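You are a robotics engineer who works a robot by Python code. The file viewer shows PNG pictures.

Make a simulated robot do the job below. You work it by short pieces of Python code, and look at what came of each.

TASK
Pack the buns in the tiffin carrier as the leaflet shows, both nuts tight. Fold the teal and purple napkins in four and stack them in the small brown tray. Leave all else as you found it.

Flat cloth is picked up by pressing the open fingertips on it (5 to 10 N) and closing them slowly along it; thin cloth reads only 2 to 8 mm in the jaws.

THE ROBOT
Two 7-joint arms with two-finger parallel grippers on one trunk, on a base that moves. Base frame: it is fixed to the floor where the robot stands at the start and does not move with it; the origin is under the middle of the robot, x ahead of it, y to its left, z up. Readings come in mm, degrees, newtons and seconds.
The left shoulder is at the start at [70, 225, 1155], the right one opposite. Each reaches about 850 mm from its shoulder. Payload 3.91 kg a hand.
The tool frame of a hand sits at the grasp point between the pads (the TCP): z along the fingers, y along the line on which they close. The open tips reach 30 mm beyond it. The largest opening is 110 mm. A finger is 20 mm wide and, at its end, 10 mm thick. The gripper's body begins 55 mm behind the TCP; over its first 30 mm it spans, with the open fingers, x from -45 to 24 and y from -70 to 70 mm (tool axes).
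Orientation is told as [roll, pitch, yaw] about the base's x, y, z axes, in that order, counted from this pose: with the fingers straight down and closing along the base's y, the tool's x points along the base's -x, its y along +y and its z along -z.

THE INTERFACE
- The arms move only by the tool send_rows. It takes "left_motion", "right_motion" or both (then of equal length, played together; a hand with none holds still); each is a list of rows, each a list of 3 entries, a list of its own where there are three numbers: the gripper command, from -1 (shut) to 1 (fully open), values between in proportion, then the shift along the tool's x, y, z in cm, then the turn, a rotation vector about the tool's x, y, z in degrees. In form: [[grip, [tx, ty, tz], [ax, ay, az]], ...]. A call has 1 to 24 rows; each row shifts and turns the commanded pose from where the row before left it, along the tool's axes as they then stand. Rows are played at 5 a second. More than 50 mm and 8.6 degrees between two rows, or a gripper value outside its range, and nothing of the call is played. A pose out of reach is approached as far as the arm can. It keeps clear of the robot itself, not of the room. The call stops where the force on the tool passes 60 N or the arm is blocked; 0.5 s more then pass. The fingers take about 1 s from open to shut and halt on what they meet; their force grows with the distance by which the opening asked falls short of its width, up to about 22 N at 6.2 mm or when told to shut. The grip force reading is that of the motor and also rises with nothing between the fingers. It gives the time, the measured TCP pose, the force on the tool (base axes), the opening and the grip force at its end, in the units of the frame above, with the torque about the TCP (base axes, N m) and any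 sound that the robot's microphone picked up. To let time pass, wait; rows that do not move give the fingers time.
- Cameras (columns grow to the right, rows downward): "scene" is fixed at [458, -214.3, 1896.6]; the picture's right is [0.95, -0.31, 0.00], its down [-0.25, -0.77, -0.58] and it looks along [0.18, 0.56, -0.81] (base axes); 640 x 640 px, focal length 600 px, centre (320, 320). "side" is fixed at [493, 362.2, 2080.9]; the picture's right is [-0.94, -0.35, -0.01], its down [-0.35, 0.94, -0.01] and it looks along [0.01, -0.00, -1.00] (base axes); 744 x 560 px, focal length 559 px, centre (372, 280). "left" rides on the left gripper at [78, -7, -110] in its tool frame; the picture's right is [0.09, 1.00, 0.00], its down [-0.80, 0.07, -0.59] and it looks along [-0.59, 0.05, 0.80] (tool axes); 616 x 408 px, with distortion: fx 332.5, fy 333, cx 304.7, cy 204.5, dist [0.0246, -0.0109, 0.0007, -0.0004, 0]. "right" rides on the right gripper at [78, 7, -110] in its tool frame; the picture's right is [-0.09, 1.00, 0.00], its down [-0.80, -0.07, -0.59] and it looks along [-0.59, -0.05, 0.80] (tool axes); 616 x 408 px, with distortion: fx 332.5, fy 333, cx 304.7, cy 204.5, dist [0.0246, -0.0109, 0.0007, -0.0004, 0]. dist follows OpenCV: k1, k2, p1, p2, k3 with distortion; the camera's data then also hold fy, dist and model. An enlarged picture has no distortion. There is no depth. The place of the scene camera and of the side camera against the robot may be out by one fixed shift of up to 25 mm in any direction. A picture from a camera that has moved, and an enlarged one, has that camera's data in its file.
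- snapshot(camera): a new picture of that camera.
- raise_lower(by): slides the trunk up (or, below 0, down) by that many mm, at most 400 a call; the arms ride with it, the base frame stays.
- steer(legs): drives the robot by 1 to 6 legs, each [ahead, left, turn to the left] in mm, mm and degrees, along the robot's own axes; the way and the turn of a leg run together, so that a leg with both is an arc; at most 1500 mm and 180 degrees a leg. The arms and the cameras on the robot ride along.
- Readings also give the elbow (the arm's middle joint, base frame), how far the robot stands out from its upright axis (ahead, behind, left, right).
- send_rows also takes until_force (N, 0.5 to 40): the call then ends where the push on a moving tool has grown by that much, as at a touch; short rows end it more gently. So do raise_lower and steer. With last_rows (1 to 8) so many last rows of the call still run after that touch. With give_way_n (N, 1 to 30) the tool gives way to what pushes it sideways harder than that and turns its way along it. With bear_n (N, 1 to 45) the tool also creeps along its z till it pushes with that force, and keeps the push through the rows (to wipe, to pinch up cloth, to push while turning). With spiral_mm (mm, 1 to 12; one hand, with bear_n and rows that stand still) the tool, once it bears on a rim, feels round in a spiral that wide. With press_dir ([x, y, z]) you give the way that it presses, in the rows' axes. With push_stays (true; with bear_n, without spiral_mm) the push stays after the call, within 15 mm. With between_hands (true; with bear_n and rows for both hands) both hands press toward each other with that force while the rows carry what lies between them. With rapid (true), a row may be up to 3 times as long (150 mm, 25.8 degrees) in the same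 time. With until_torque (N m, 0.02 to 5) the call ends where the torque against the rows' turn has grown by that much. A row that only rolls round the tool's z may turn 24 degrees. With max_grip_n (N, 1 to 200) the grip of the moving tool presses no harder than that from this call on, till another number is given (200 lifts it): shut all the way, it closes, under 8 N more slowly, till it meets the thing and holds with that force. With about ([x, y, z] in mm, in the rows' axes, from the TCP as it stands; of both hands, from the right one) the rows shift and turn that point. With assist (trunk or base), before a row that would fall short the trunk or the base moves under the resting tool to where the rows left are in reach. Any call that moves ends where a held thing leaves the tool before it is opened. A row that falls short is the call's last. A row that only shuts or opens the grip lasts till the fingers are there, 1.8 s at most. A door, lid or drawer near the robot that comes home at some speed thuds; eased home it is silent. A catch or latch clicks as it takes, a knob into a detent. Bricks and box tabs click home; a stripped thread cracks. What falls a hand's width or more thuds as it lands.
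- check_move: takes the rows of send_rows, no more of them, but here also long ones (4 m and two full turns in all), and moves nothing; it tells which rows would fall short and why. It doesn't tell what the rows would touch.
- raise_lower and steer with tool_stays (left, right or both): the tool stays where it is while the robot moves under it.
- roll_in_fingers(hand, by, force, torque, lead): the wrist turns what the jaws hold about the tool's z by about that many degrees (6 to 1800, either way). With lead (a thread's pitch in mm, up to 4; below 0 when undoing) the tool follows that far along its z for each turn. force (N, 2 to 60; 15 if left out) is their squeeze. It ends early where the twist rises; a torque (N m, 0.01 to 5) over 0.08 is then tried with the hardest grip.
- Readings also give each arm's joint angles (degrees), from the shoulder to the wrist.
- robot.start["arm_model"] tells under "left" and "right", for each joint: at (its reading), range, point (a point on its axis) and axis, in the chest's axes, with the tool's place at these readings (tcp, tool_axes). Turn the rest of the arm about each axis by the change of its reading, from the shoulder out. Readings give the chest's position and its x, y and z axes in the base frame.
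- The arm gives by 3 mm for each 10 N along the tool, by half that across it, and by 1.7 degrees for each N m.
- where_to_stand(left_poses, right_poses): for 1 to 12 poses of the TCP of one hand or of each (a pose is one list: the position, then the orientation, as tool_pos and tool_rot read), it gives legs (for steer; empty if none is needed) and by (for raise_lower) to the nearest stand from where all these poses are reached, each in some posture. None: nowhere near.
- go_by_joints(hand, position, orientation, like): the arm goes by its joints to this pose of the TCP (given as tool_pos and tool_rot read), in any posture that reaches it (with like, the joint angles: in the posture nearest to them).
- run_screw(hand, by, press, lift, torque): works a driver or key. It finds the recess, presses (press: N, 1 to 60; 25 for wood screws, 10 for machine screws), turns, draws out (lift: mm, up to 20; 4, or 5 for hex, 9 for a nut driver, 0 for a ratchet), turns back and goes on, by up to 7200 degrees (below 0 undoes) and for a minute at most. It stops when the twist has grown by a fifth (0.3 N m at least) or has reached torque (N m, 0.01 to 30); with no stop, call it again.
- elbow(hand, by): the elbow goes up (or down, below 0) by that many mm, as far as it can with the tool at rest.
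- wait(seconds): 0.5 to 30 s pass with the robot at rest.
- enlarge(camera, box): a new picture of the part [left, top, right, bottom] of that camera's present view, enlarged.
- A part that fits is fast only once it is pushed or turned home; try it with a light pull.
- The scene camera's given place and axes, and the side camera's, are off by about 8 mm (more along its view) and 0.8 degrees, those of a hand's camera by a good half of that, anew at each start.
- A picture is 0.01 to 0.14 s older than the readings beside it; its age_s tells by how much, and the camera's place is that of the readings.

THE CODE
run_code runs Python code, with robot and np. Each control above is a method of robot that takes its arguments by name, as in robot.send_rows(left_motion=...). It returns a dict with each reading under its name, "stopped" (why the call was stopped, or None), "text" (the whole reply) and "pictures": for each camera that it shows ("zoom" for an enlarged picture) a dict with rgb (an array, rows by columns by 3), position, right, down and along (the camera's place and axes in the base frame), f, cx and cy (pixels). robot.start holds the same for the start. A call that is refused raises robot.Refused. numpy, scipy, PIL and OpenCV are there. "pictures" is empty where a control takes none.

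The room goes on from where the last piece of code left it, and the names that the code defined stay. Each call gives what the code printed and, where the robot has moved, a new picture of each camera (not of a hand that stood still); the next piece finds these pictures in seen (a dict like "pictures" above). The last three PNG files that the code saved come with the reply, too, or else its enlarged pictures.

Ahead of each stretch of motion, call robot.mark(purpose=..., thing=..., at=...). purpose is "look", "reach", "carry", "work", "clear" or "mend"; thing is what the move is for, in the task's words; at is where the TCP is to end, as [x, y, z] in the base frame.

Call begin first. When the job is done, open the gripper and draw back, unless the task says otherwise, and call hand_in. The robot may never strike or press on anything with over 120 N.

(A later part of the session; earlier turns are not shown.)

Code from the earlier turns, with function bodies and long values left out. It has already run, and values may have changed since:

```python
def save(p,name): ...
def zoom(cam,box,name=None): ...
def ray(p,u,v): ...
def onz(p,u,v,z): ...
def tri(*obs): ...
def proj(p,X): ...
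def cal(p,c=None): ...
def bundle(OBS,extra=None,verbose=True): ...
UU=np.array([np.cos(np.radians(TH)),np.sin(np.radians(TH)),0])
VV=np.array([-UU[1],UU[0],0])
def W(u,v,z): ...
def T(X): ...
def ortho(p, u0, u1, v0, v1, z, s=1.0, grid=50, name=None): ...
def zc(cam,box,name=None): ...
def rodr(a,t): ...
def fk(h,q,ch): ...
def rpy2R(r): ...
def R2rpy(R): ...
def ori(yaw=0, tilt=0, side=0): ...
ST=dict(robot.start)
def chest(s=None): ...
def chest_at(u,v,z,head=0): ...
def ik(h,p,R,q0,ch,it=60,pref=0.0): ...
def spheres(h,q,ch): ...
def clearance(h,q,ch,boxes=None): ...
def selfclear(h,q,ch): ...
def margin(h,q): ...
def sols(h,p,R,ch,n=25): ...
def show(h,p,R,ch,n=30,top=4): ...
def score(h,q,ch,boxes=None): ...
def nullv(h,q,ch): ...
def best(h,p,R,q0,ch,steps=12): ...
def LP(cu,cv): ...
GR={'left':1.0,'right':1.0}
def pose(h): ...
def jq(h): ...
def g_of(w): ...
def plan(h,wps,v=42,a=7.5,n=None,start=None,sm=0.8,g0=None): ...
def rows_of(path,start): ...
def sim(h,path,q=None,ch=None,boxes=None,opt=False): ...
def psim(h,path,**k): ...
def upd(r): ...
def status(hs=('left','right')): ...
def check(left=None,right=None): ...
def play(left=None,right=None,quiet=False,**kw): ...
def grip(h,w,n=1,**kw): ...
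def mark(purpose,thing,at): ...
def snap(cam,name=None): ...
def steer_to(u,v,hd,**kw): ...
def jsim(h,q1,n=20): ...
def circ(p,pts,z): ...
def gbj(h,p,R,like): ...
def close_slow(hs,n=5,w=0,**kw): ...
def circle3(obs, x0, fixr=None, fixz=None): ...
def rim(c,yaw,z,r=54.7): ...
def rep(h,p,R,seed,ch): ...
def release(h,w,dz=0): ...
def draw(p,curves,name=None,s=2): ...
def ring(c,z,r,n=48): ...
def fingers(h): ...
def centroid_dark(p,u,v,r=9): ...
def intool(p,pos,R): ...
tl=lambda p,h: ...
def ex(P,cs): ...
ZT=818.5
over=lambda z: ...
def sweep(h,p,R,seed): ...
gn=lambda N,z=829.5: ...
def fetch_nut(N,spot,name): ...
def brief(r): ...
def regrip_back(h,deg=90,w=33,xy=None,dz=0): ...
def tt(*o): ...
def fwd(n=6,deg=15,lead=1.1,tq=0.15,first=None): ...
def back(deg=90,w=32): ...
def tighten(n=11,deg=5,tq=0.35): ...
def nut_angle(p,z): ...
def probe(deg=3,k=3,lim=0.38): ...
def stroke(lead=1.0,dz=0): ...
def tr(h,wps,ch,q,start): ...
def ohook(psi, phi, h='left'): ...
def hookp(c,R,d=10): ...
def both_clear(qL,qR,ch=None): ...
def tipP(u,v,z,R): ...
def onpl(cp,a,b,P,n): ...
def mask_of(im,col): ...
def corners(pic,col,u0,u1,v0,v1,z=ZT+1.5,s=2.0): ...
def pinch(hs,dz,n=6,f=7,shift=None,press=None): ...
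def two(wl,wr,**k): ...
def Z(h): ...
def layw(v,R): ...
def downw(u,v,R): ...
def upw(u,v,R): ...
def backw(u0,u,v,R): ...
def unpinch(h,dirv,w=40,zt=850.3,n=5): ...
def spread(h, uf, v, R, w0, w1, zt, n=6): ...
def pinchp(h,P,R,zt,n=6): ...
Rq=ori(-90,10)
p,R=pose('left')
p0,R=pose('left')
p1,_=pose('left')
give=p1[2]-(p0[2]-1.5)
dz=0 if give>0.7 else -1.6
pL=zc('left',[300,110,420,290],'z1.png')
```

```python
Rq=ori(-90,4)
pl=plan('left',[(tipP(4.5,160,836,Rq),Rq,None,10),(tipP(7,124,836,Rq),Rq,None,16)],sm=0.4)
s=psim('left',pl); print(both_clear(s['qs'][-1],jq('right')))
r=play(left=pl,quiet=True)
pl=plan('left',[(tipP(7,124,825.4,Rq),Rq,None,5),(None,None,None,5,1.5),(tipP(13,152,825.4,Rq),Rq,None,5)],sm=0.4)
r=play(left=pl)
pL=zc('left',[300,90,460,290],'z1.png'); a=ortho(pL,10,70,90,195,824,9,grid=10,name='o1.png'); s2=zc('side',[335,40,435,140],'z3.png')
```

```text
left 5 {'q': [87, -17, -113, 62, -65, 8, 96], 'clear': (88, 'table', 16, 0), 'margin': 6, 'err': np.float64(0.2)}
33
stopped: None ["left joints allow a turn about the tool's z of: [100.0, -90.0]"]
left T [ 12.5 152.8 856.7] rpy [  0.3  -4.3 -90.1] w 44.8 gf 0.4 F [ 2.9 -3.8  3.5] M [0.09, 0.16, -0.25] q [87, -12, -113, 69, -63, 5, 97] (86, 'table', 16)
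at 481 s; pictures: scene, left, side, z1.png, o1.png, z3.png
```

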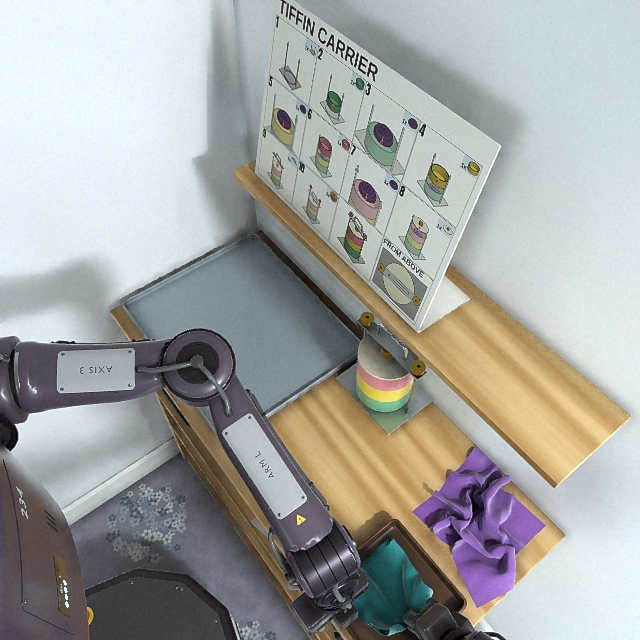

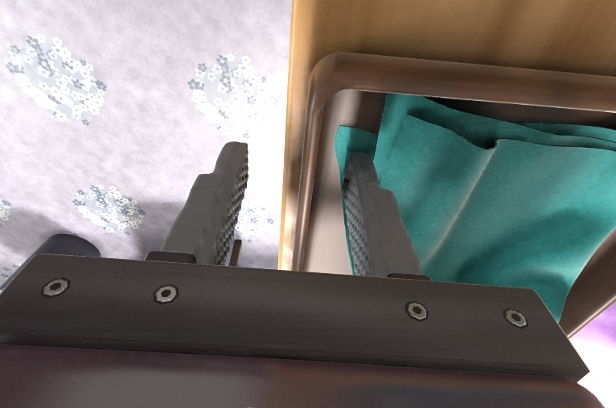

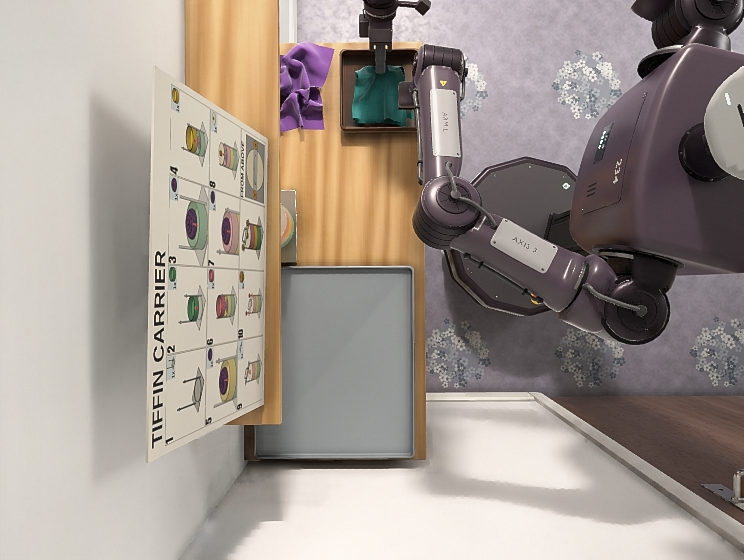

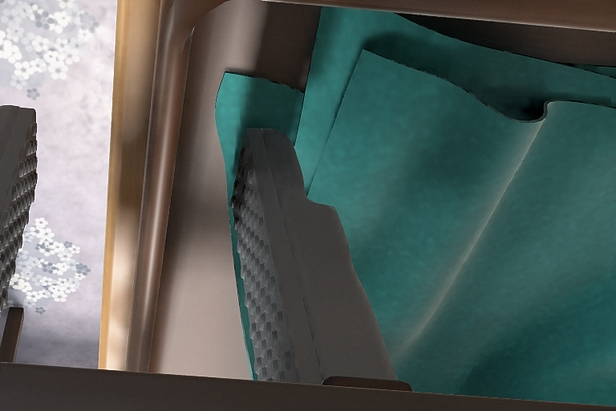

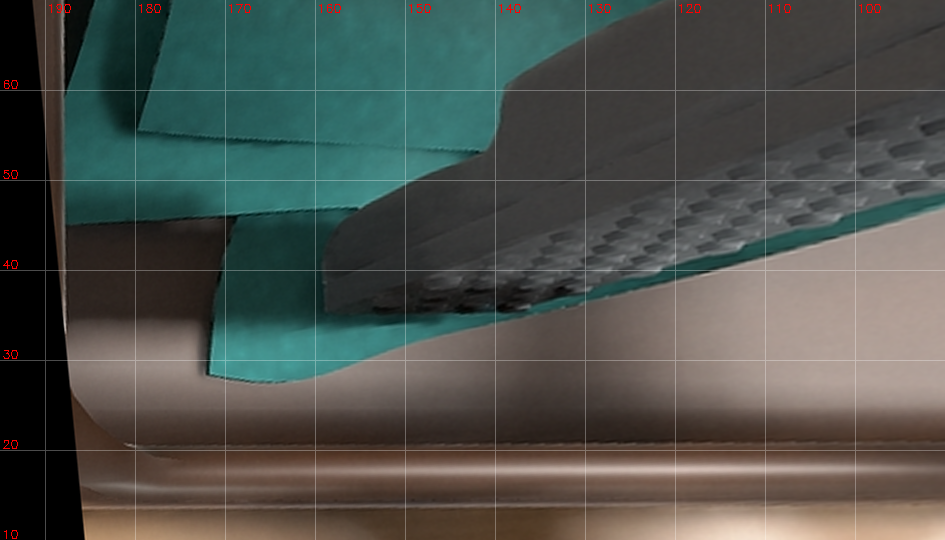

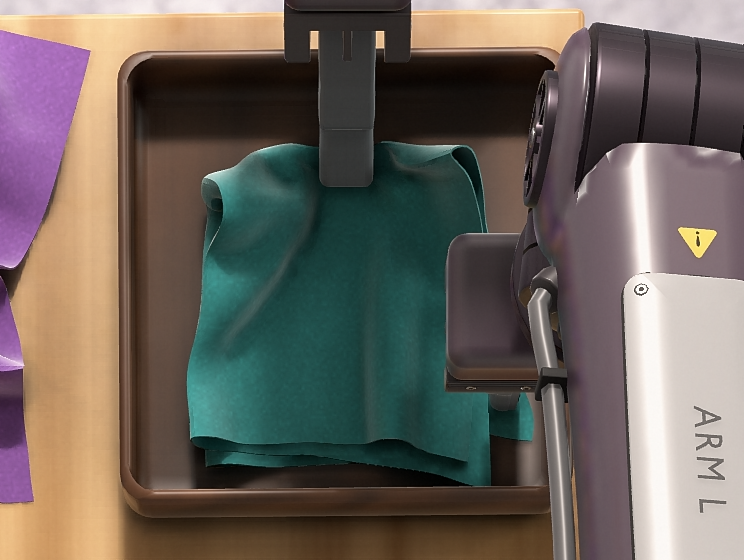

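```python
Rq=ori(-90,10)
pl=plan('left',[(tipP(12,152,838,Rq),Rq,None,8),(tipP(28,170,838,Rq),Rq,g_of(55),14)],sm=0.4)
r=play(left=pl,quiet=True)
pl=plan('left',[(tipP(28,170,826.6,Rq),Rq,None,5),(None,None,None,5,1.5),(tipP(12,164,826.6,Rq),Rq,None,5)],sm=0.4)
r=play(left=pl)
pL=zc('left',[300,90,460,290],'z1.png'); s2=zc('side',[335,40,435,140],'z3.png')
```

```text
stopped: None ["left joints allow a turn about the tool's z of: [150.0, -90.0]"]
left T [ 12.8 169.1 857.7] rpy [  0.2  -9.7 -89.8] w 55.0 gf 1.3 F [ 2.6 -0.3  5.5] M [0.29, 0.1, -0.08] q [87, -3, -112, 79, -59, -1, 97] (87, 'table', 16)
at 484 s; pictures: scene, left, side, z1.png, z3.png
```

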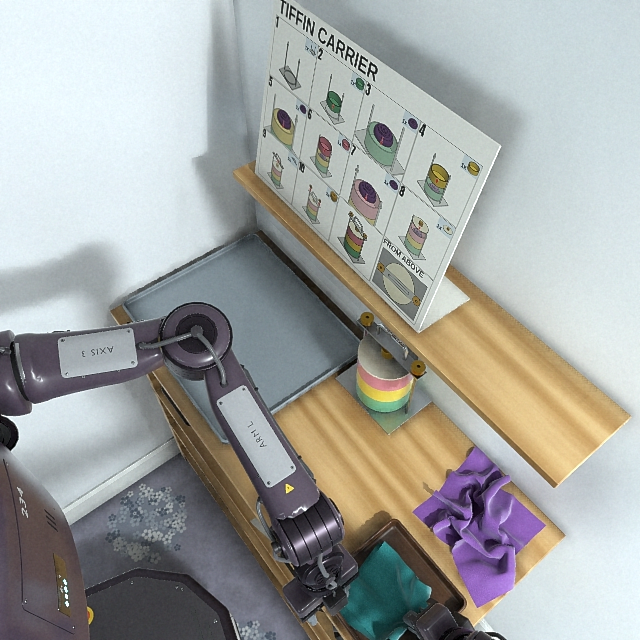

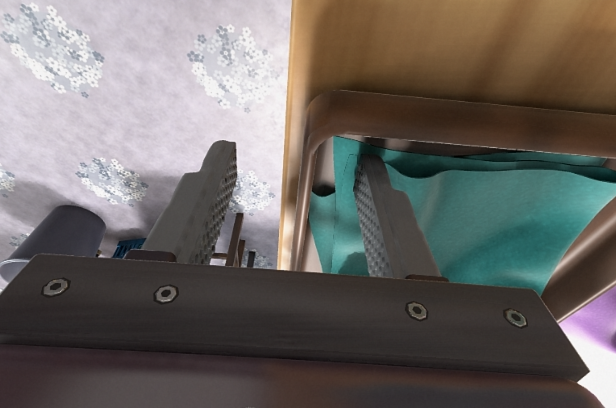

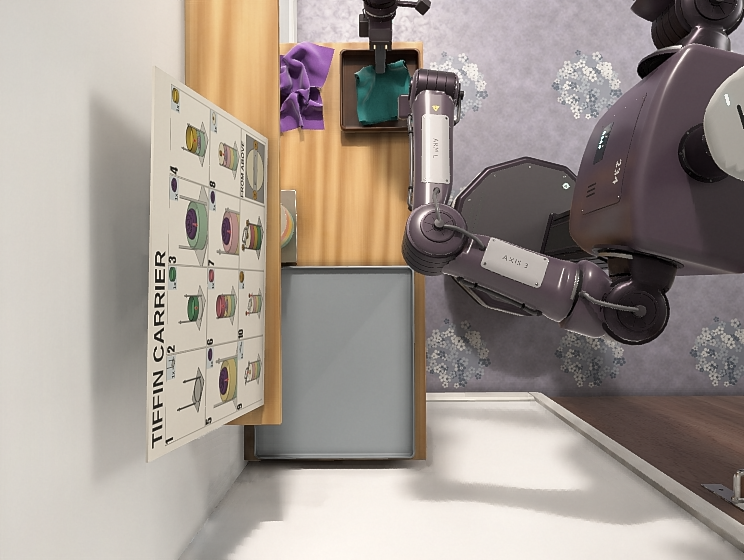

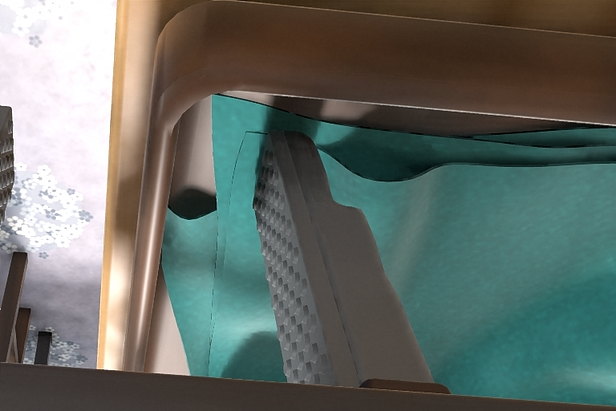

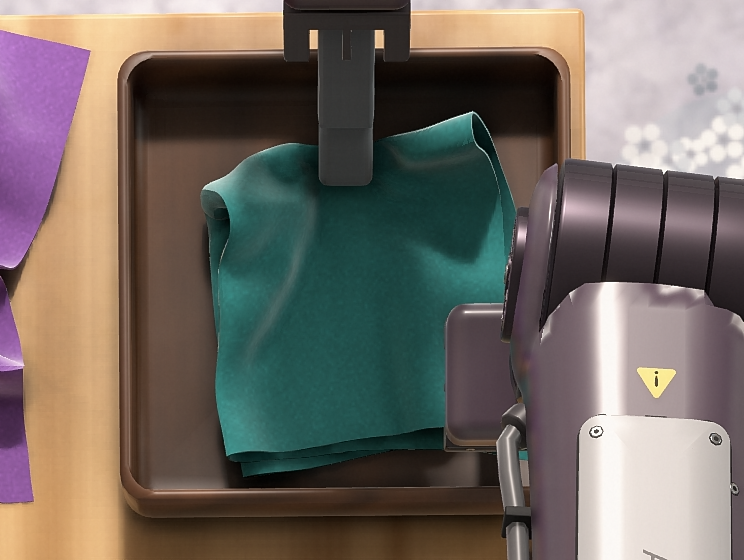

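```python
pL_,RL_=pose('left'); pR_,RR_=pose('right')
pl,pr=two([(pL_+UU*20-VV*3,RL_,None,6)],[(pR_+UU*9-VV*5+[0,0,-1],RR_,None,6)],sm=0.4)
mark('carry','teal napkin',pr[-1][0])
r=play(left=pl,right=pr)
pR_,RR_=pose('right'); pL_,RL_=pose('left')
pre,kw=release('right',14)
mark('clear','teal napkin',W(120,-10,960))
pr=pre+plan('right',[(pR_-RR_[:,2]*22,RR_,None,9),(W(115,0,935),ori(10,0,-25),g_of(30),30),(W(150,-40,960),ori(30,10,-15),g_of(40))],**kw)
pl=plan('left',[(None,None,None,40,5),(pL_+[0,0,22],RL_,None,12),(W(45,215,915),ori(-90,12),g_of(60),25)])
psim('right',pr); psim('left',pl); check(left=pl,right=pr)
r=play(left=pl,right=pr)
s2=zc('side',[335,40,435,140],'z3.png'); s1=zc('scene',[305,505,470,640],'z2.png')
```

```text
stopped: None ["left joints allow a turn about the tool's z of: [150.0, -100.0]", "right joints allow a turn about the tool's z of: [90.0, -310.0]"]
left T [ 31.7 165.9 857.8] rpy [  0.   -9.7 -89.8] w 54.6 gf 0.0 F [-0.1 -0.7  4.2] M [-0.03, 0.14, -0.08] q [88, -4, -113, 75, -58, 2, 95] (88, 'table', 16)
right T [113.2  44.7 861.3] rpy [33.1  0.1 -0.2] w 2.6 gf 21.9 F [-1.1  1.9 -0.3] M [-0.59, -0.4, 0.26] q [87, 35, -120, 60, -49, 44, 111] (60, 'table', 17)
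right 11 {'q': [105, 27, -139, 54, -52, 51, 81], 'clear': (59, 'table', 17, 0), 'margin': 8, 'err': np.float64(0.1)}
left 12 {'q': [94, 10, -109, 90, -59, 3, 95], 'clear': (86, 'table', 16, 0), 'margin': 19, 'err': np.float64(0.2)}
every row is in reach
stopped: None ["left joints allow a turn about the tool's z of: [290.0, -90.0]", "right joints allow a turn about the tool's z of: [120.0, -260.0]"]
left T [ 45.2 215.3 912.9] rpy [  0.  -12.  -90.2] w 59.8 gf 0.1 F [ 2.1 -1.9  0.4] M [0.32, 0.37, -0.09] q [94, 10, -109, 91, -60, 2, 96] (143, 'table', 17)
right T [151.2 -40.4 959.7] rpy [ 14.9 -10.   30. ] w 39.8 gf 0.0 F [-0.1  3.1 -3.3] M [-0.57, -0.22, 0.08] q [101, 29, -129, 50, -64, 46, 71] (60, 'shelf', 13)
at 489 s; pictures: scene, right, left, side, z3.png, z2.png
```

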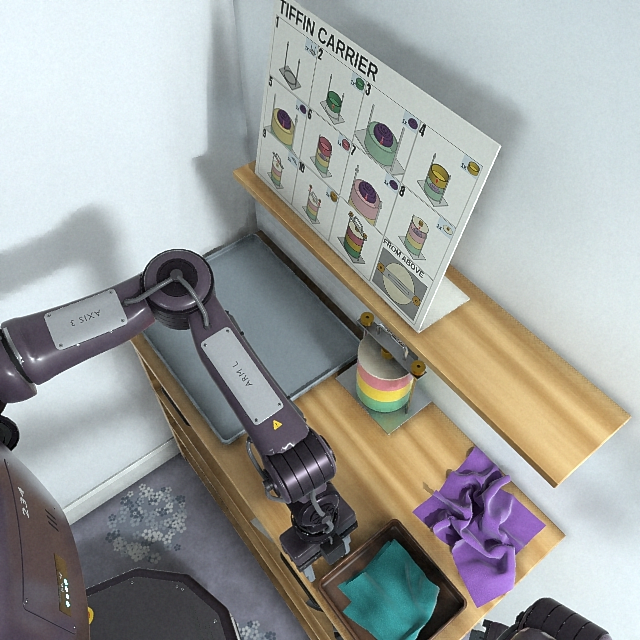

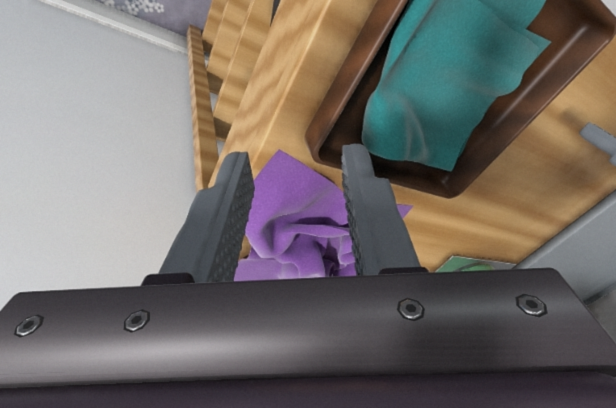

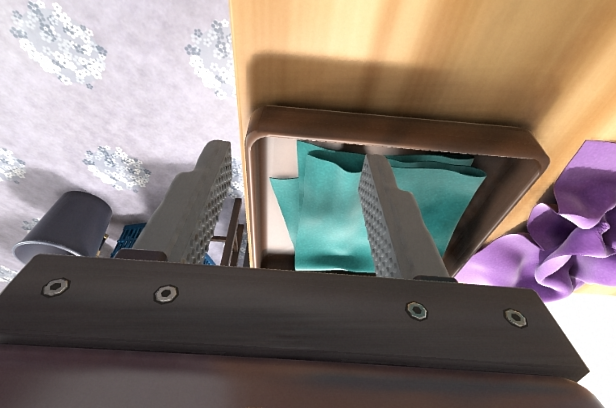

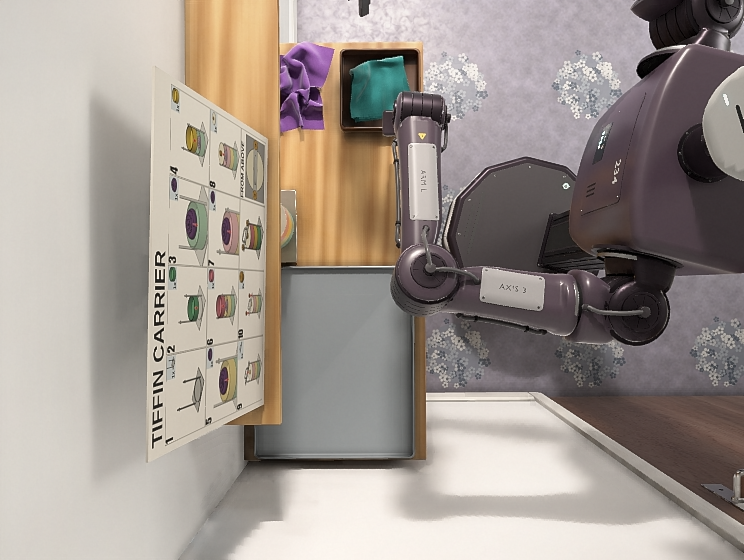

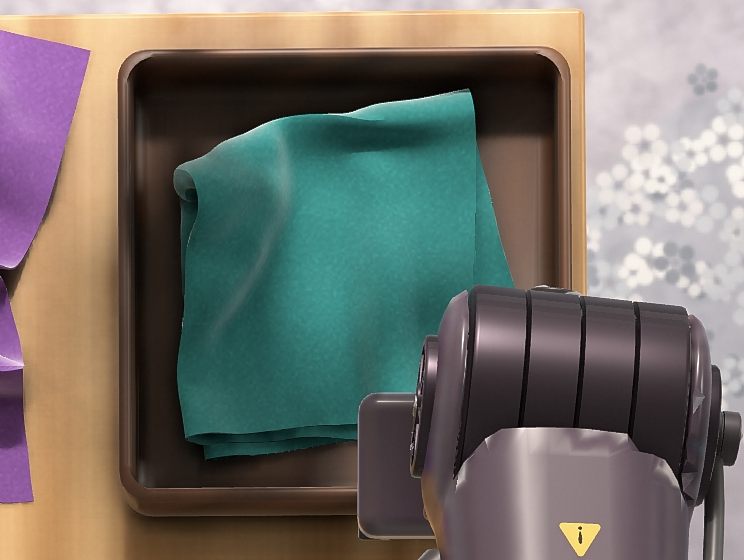

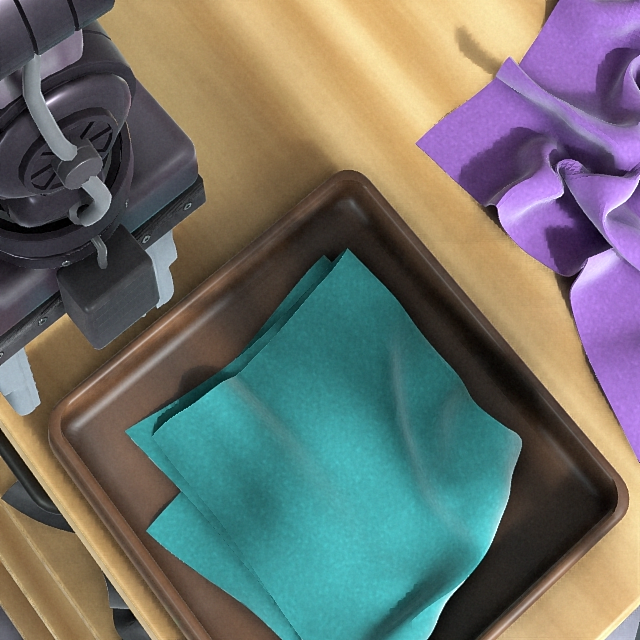

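```python
pL=zc('left',[255,120,375,230],'z1.png'); s1=zc('scene',[325,565,400,640],'z2.png')
a=ortho(zc('scene',[305,505,470,640]),15,195,20,200,825,4,grid=20); b=ortho(zc('left',[230,100,530,290]),15,195,20,200,825,4,grid=20); save(np.hstack([a,b]),'o1.png')
```

```text
at 489 s; pictures: z1.png, z2.png, o1.png
```

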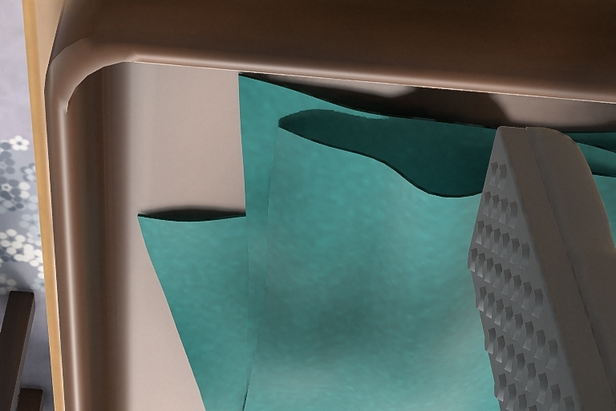

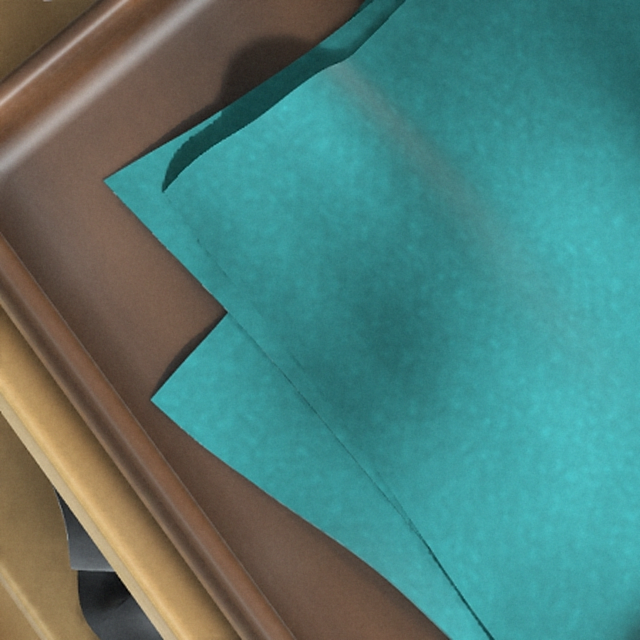

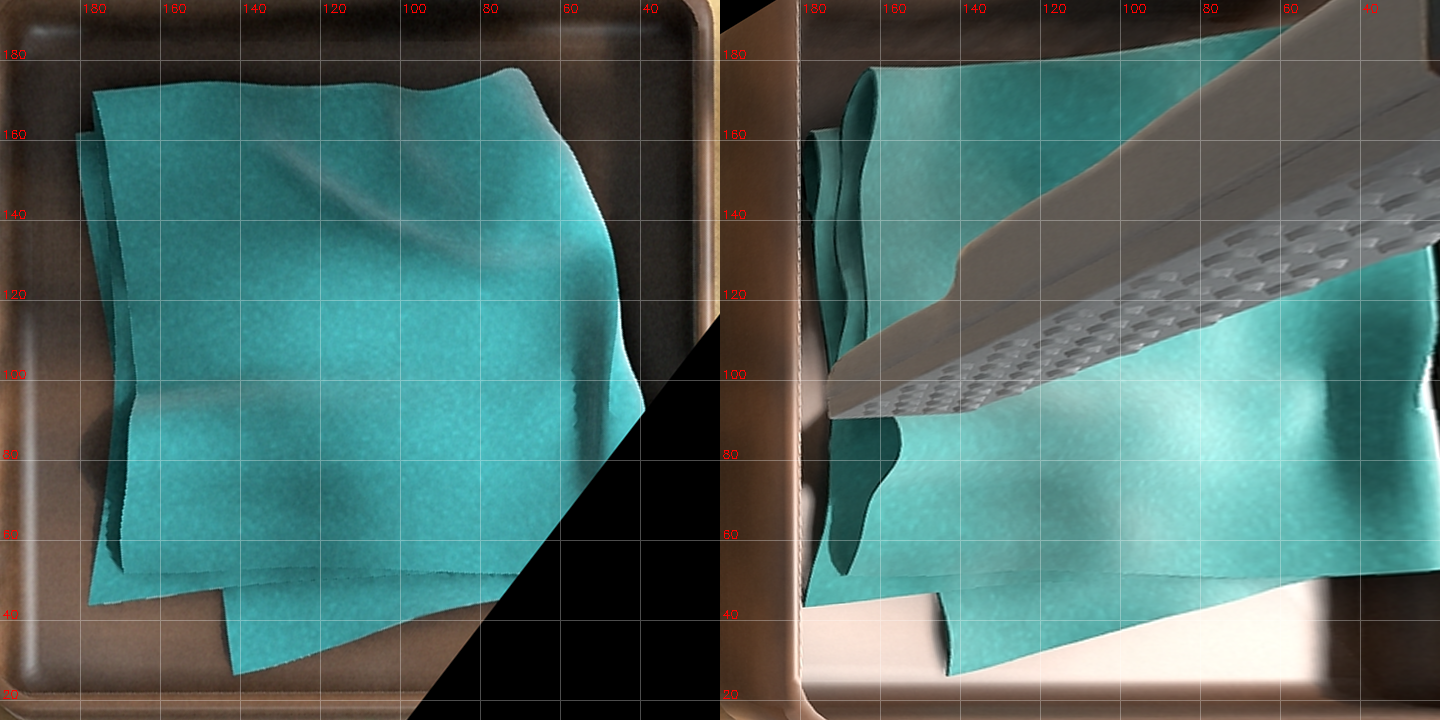

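```python
Ra=ori(-90,30); Rb=ori(90,30)
pl=plan('left',[(tipP(53,168,860,Ra),Ra,-1,25),(tipP(53,166,838,Ra),Ra,-1,12)])
pr=plan('right',[(tipP(30,70,890,ori(80,25)),ori(80,25),g_of(50)),(tipP(13,113,856,Rb),Rb,None,25),(tipP(13,113,839,Rb),Rb,None,10)])
sl=psim('left',pl); sr=psim('right',pr)
n=max(len(pl),len(pr)); print([both_clear(sl['qs'][min(i,len(pl)-1)],sr['qs'][min(i,len(pr)-1)]) for i in range(n)])
qe,_,_=ik('right',tipP(14,140,831,Rb),Rb,sr['qs'][-1],chest()); ql,_,_=ik('left',tipP(43,165,831,Ra),Ra,sl['qs'][-1],chest()); print('end',both_clear(ql,qe))
check(left=pl,right=pr)
```

```text
left 7 {'q': [83, 16, -111, 89, -37, -4, 84], 'clear': (80, 'table', 15, 6), 'margin': 26, 'err': np.float64(0.5)}
right 13 {'q': [97, 49, -129, 96, -39, 26, 36], 'clear': (63, 'shelf', 13, 0), 'margin': 18, 'err': np.float64(0.3)}
[173, 159, 143, 130, 119, 111, 106, 98, 83, 69, 65, 65, 65]
end 35
every row is in reach
at 489 s; pictures: scene, side
```

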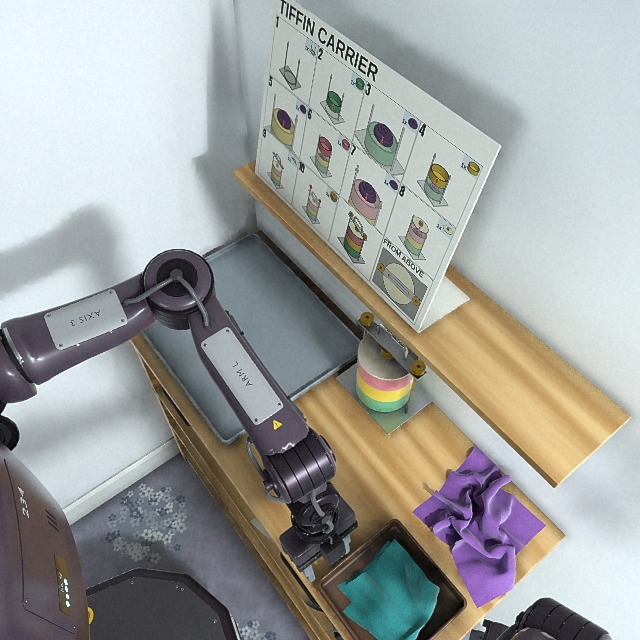

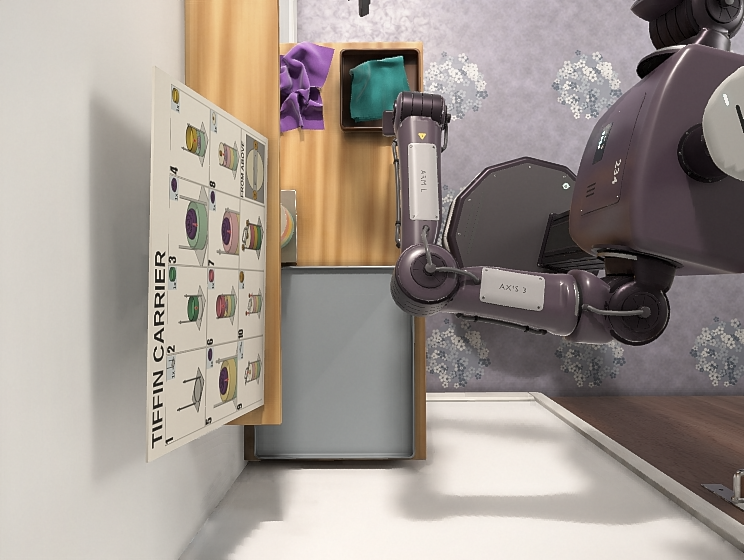

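```python
pl=plan('left',[(tipP(53,166,862,Ra),Ra,-1,25),(tipP(53,164,837,Ra),Ra,-1,12)])
mark('mend','teal napkin corners',tipP(13,113,831,Rb))
r=play(left=pl,right=pr)
a=zc('left',[220,80,400,220],'z1.png'); b=zc('right',[160,70,340,210],'z2.png')
```

```text
stopped: None ["left joints allow a turn about the tool's z of: [280.0, -140.0]", "right joints allow a turn about the tool's z of: [150.0, -210.0]"]
left T [ 52.9 179.  863.2] rpy [ -0.2 -30.1 -89.8] w 0.0 gf 15.2 F [ 3.4 -0.7  1.4] M [0.25, 0.55, -0.23] q [83, 16, -111, 89, -37, -4, 85] (81, 'table', 15)
right T [ 11.   98.4 865.3] rpy [  0.  -30.   90.2] w 49.9 gf 0.0 F [ 1.4  1.5 -2.2] M [-0.05, -0.04, 0.39] q [94, 51, -123, 96, -43, 24, 33] (88, 'table', 15)
at 492 s; pictures: scene, right, left, side, z1.png, z2.png
```

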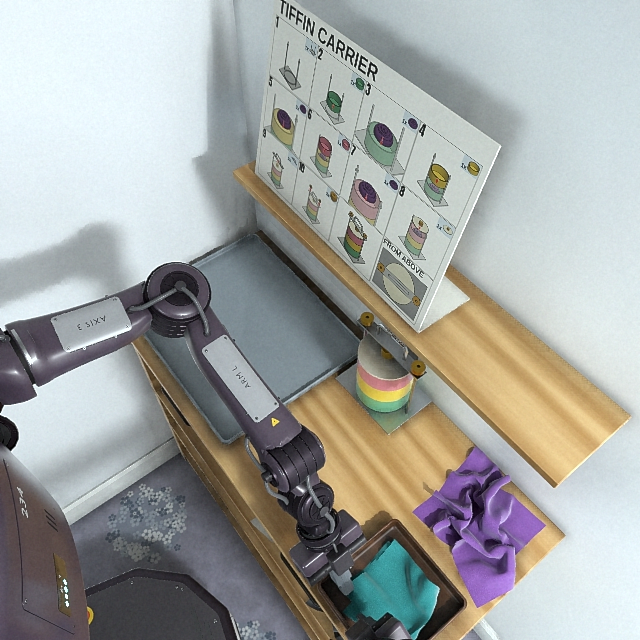

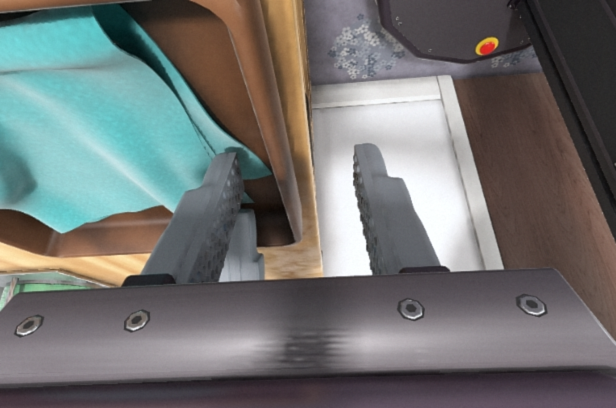

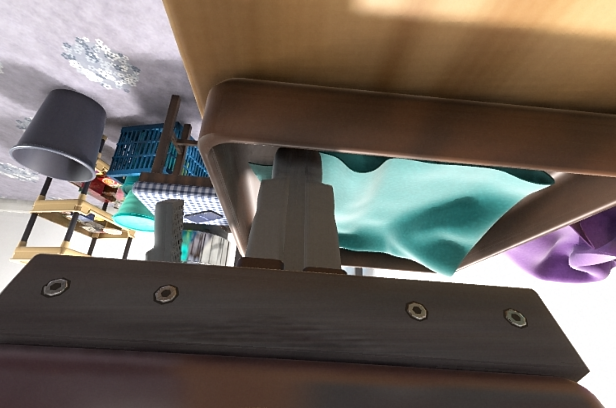

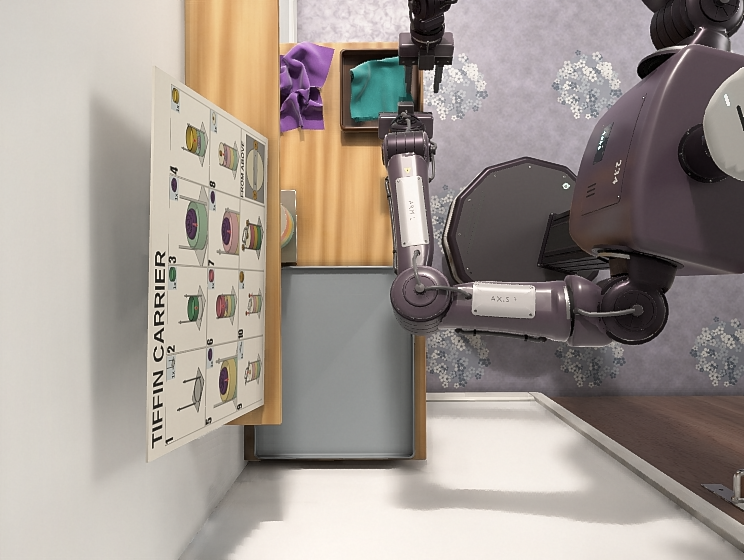

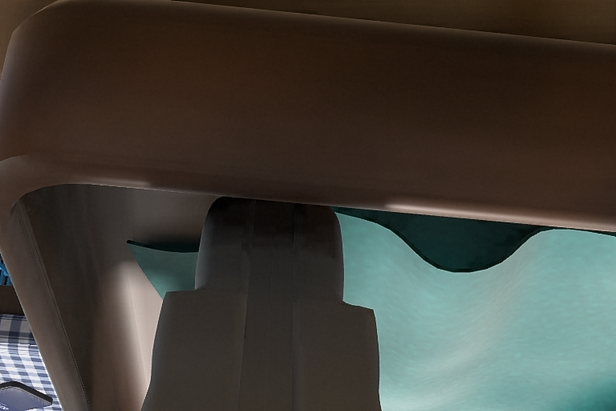

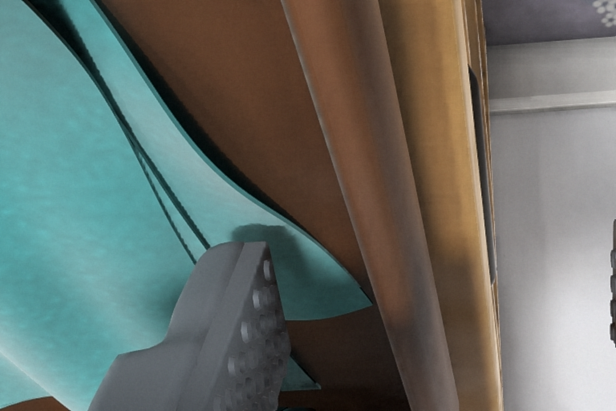

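```python
pl=plan('left',[(tipP(53,164,829.0,Ra),Ra,None,4),(None,None,None,4,6.5),(tipP(43,163,829.0,Ra),Ra,None,4)],sm=0.4)
pr=plan('right',[(tipP(13,113.5,829.6,Rb),Rb,None,4),(None,None,None,4,1.2),(tipP(14,140,829.6,Rb),Rb,None,5)],sm=0.4)
r=play(left=pl,right=pr)
a=zc('left',[200,80,420,240],'z1.png'); b=zc('right',[140,40,340,240],'z2.png'); s2=zc('side',[335,40,435,140],'z3.png')
```

```text
stopped: None ["left joints allow a turn about the tool's z of: [280.0, -140.0]", "right joints allow a turn about the tool's z of: [150.0, -220.0]"]
left T [ 43.9 177.6 857.2] rpy [  0.1 -30.3 -89.8] w 0.0 gf 15.3 F [4.5 0.1 8. ] M [0.31, 0.38, -0.32] q [82, 15, -111, 90, -36, -6, 85] (74, 'table', 15)
right T [ 14.2 125.1 856.6] rpy [ -0.2 -30.   90.3] w 49.9 gf 0.1 F [ 1.8 -0.1  1. ] M [-0.16, -0.1, 0.2] q [91, 48, -122, 97, -42, 22, 36] (74, 'table', 15)
at 496 s; pictures: scene, right, left, side, z1.png, z2.png, z3.png
```

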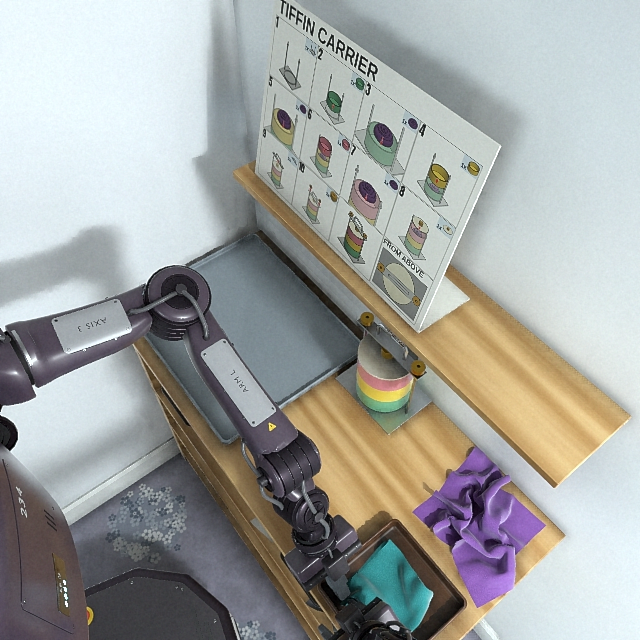

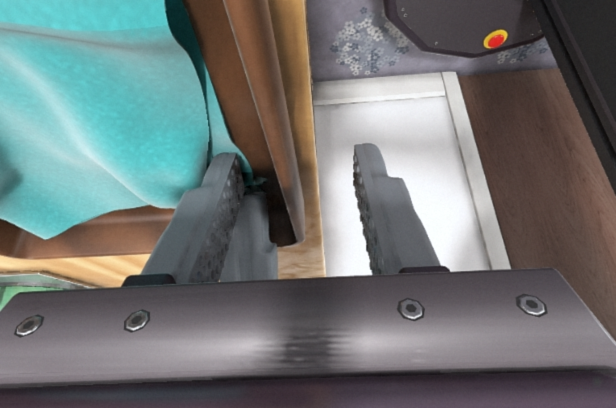

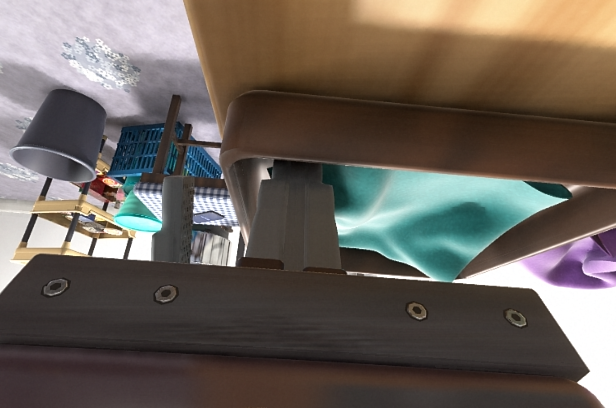

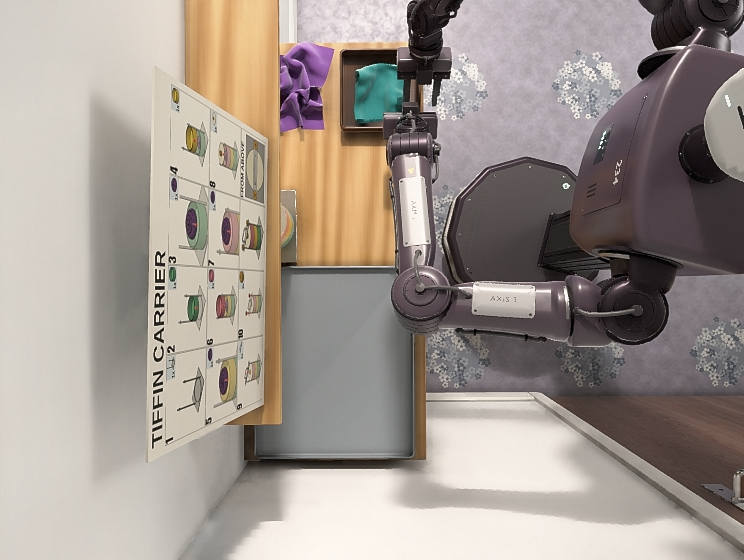

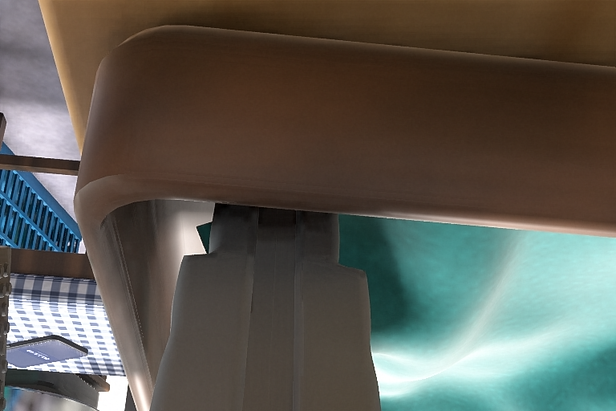

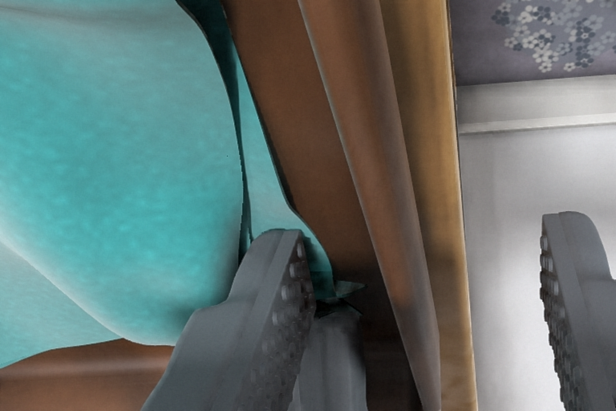

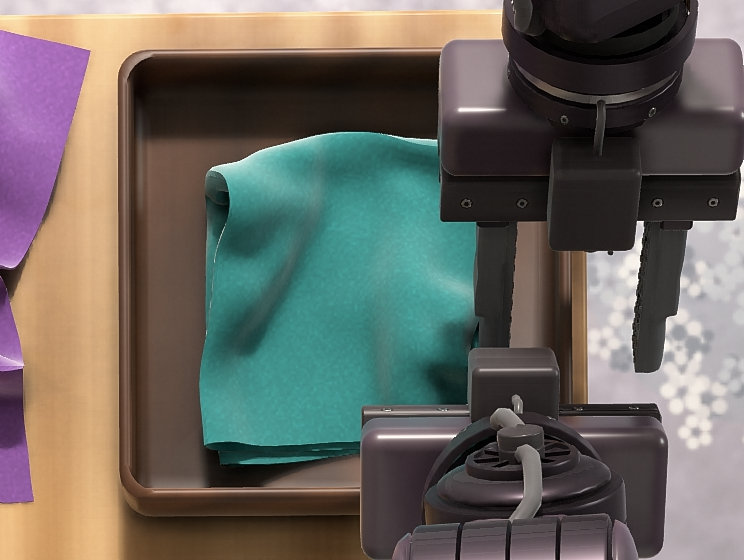

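```python
pL_,_=pose('left'); pR_,_=pose('right')
pl=plan('left',[(pL_+[0,0,25]+VV*6,Ra,None,12),(W(110,290,935),ori(-70,25),g_of(40),30)])
pr=plan('right',[(pR_+[0,0,25]-VV*8,Rb,None,12),(W(110,-10,940),ori(55,22),g_of(40),30)])
psim('right',pr); psim('left',pl); check(left=pl,right=pr)
mark('clear','teal napkin',W(110,-10,940))
r=play(left=pl,right=pr)
s2=zc('side',[335,40,435,140],'z3.png'); s1=zc('scene',[305,505,470,640],'z2.png')
a=ortho(s1,15,195,20,200,825,4,grid=20); b=ortho(s2,15,195,20,200,825,4,grid=20); save(np.hstack([a,b]),'o1.png')
```

```text
right 10 {'q': [100, 50, -117, 81, -53, 22, 57], 'clear': (76, 'table', 15, 0), 'margin': 26, 'err': np.float64(0.3)}
left 9 {'q': [92, 34, -107, 103, -50, -7, 101], 'clear': (76, 'table', 15, 0), 'margin': 34, 'err': np.float64(0.2)}
every row is in reach
stopped: None ["left joints allow a turn about the tool's z of: [290.0, -80.0]", "right joints allow a turn about the tool's z of: [120.0, -240.0]"]
left T [109.6 289.9 933.6] rpy [  0.3 -25.  -70.5] w 40.2 gf 0.0 F [2.7 0.7 1. ] M [-0.03, 0.44, -0.41] q [93, 34, -107, 104, -50, -8, 102] (118, 'shelf', 10)
right T [110.2 -10.4 939.5] rpy [  0.3 -22.   54.5] w 40.2 gf 0.1 F [ 0.6  2.  -1.9] M [-0.39, -0.13, 0.09] q [100, 50, -118, 82, -52, 22, 58] (143, 'shelf', 13)
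at 498 s; pictures: scene, right, left, side, z3.png, z2.png, o1.png
```

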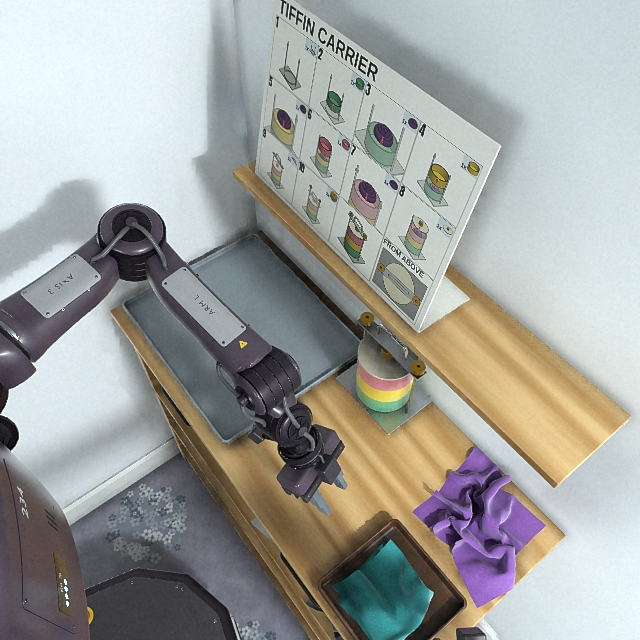

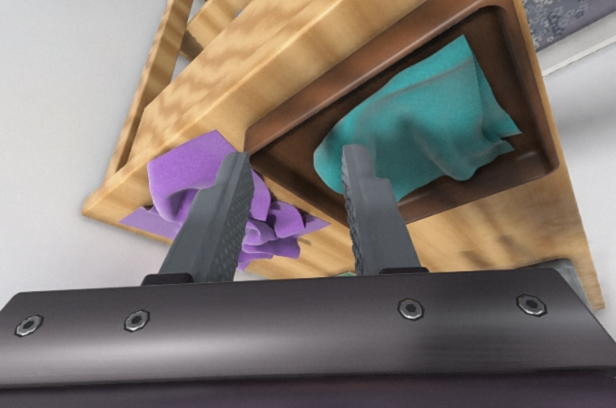

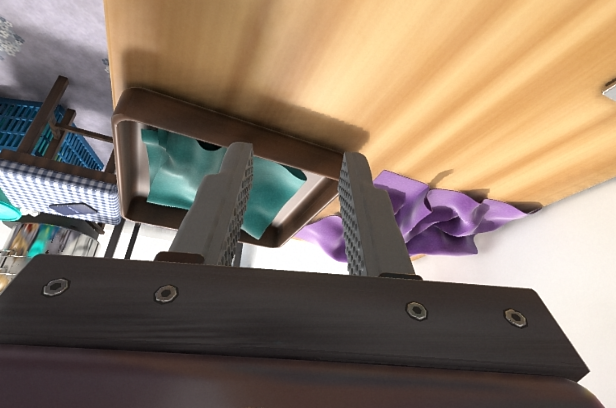

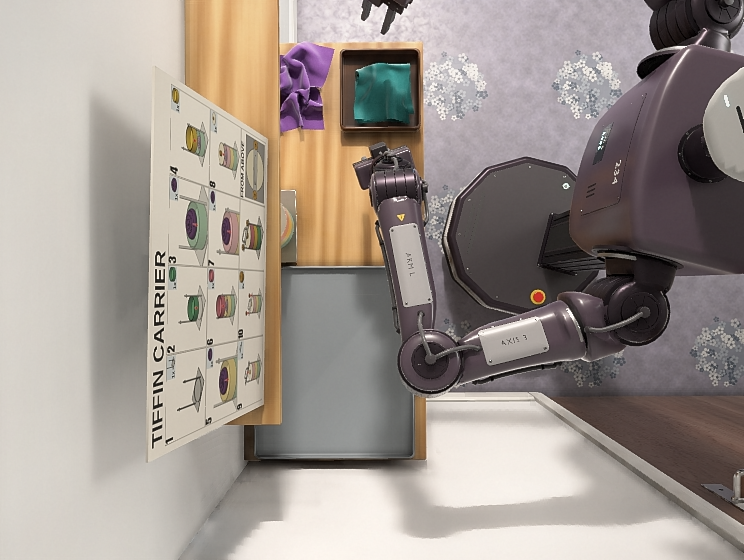

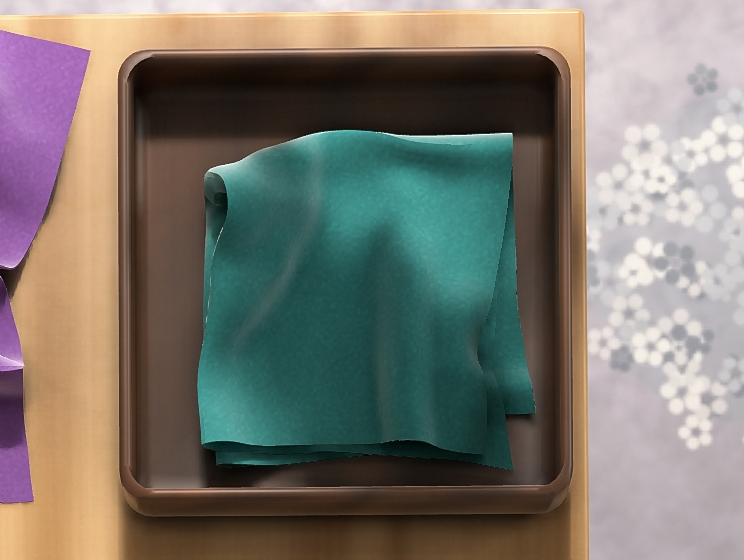

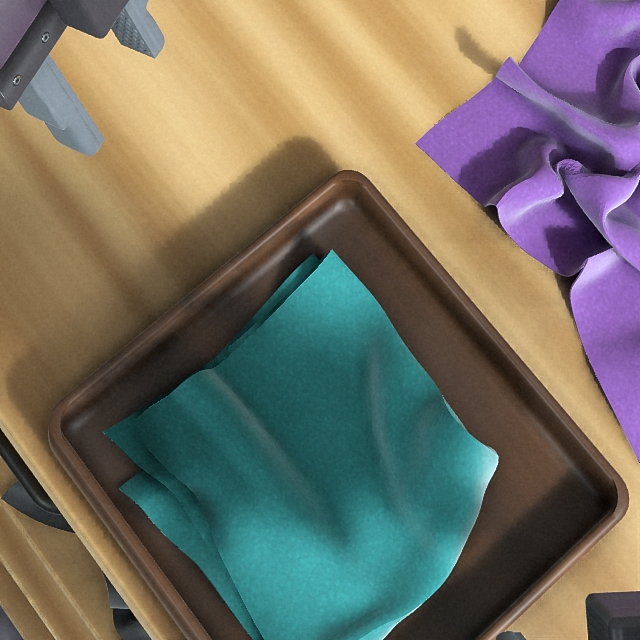

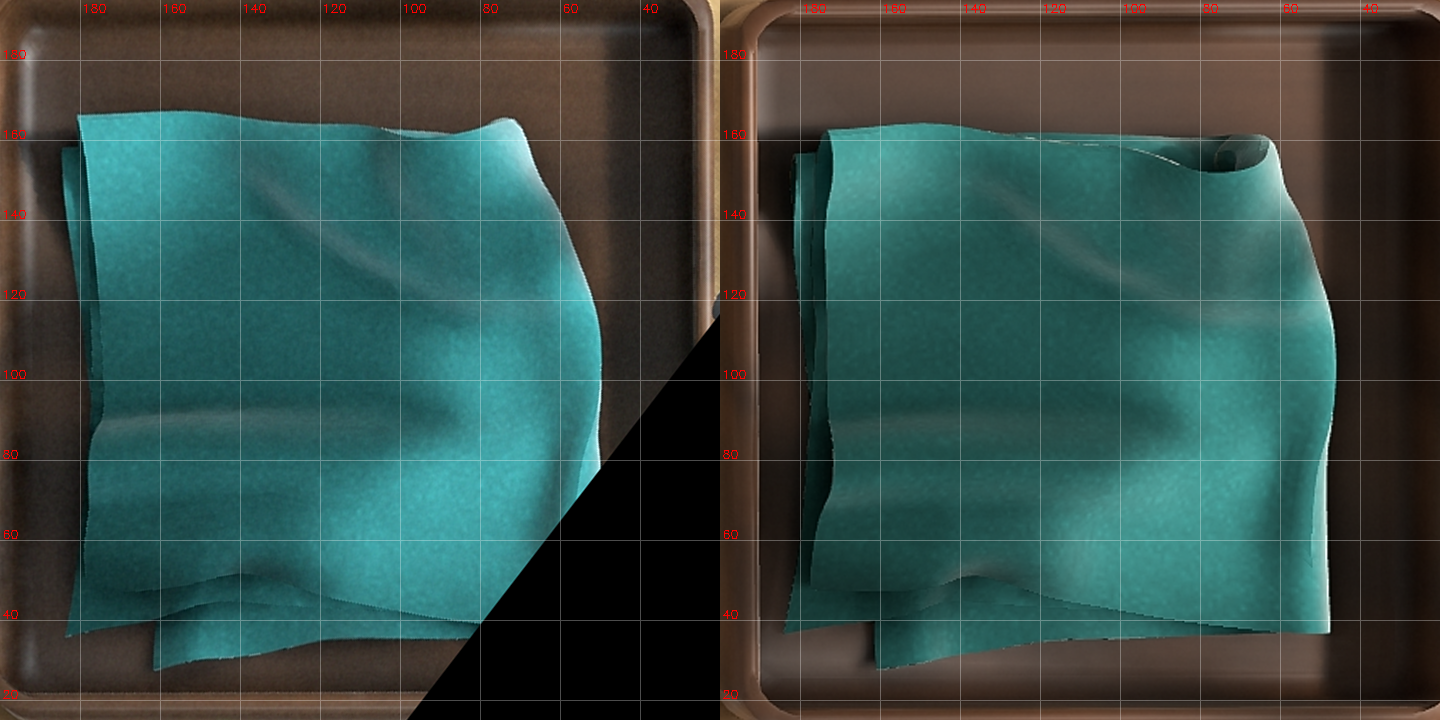

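```python
s1=zc('scene',[400,440,570,610],'z1.png'); s2=zc('side',[255,35,355,140],'z2.png')
a=ortho(s1,185,430,-10,235,ZT+2,3.2,grid=25,name='o1.png')
```

```text
at 498 s; pictures: z1.png, z2.png, o1.png
```

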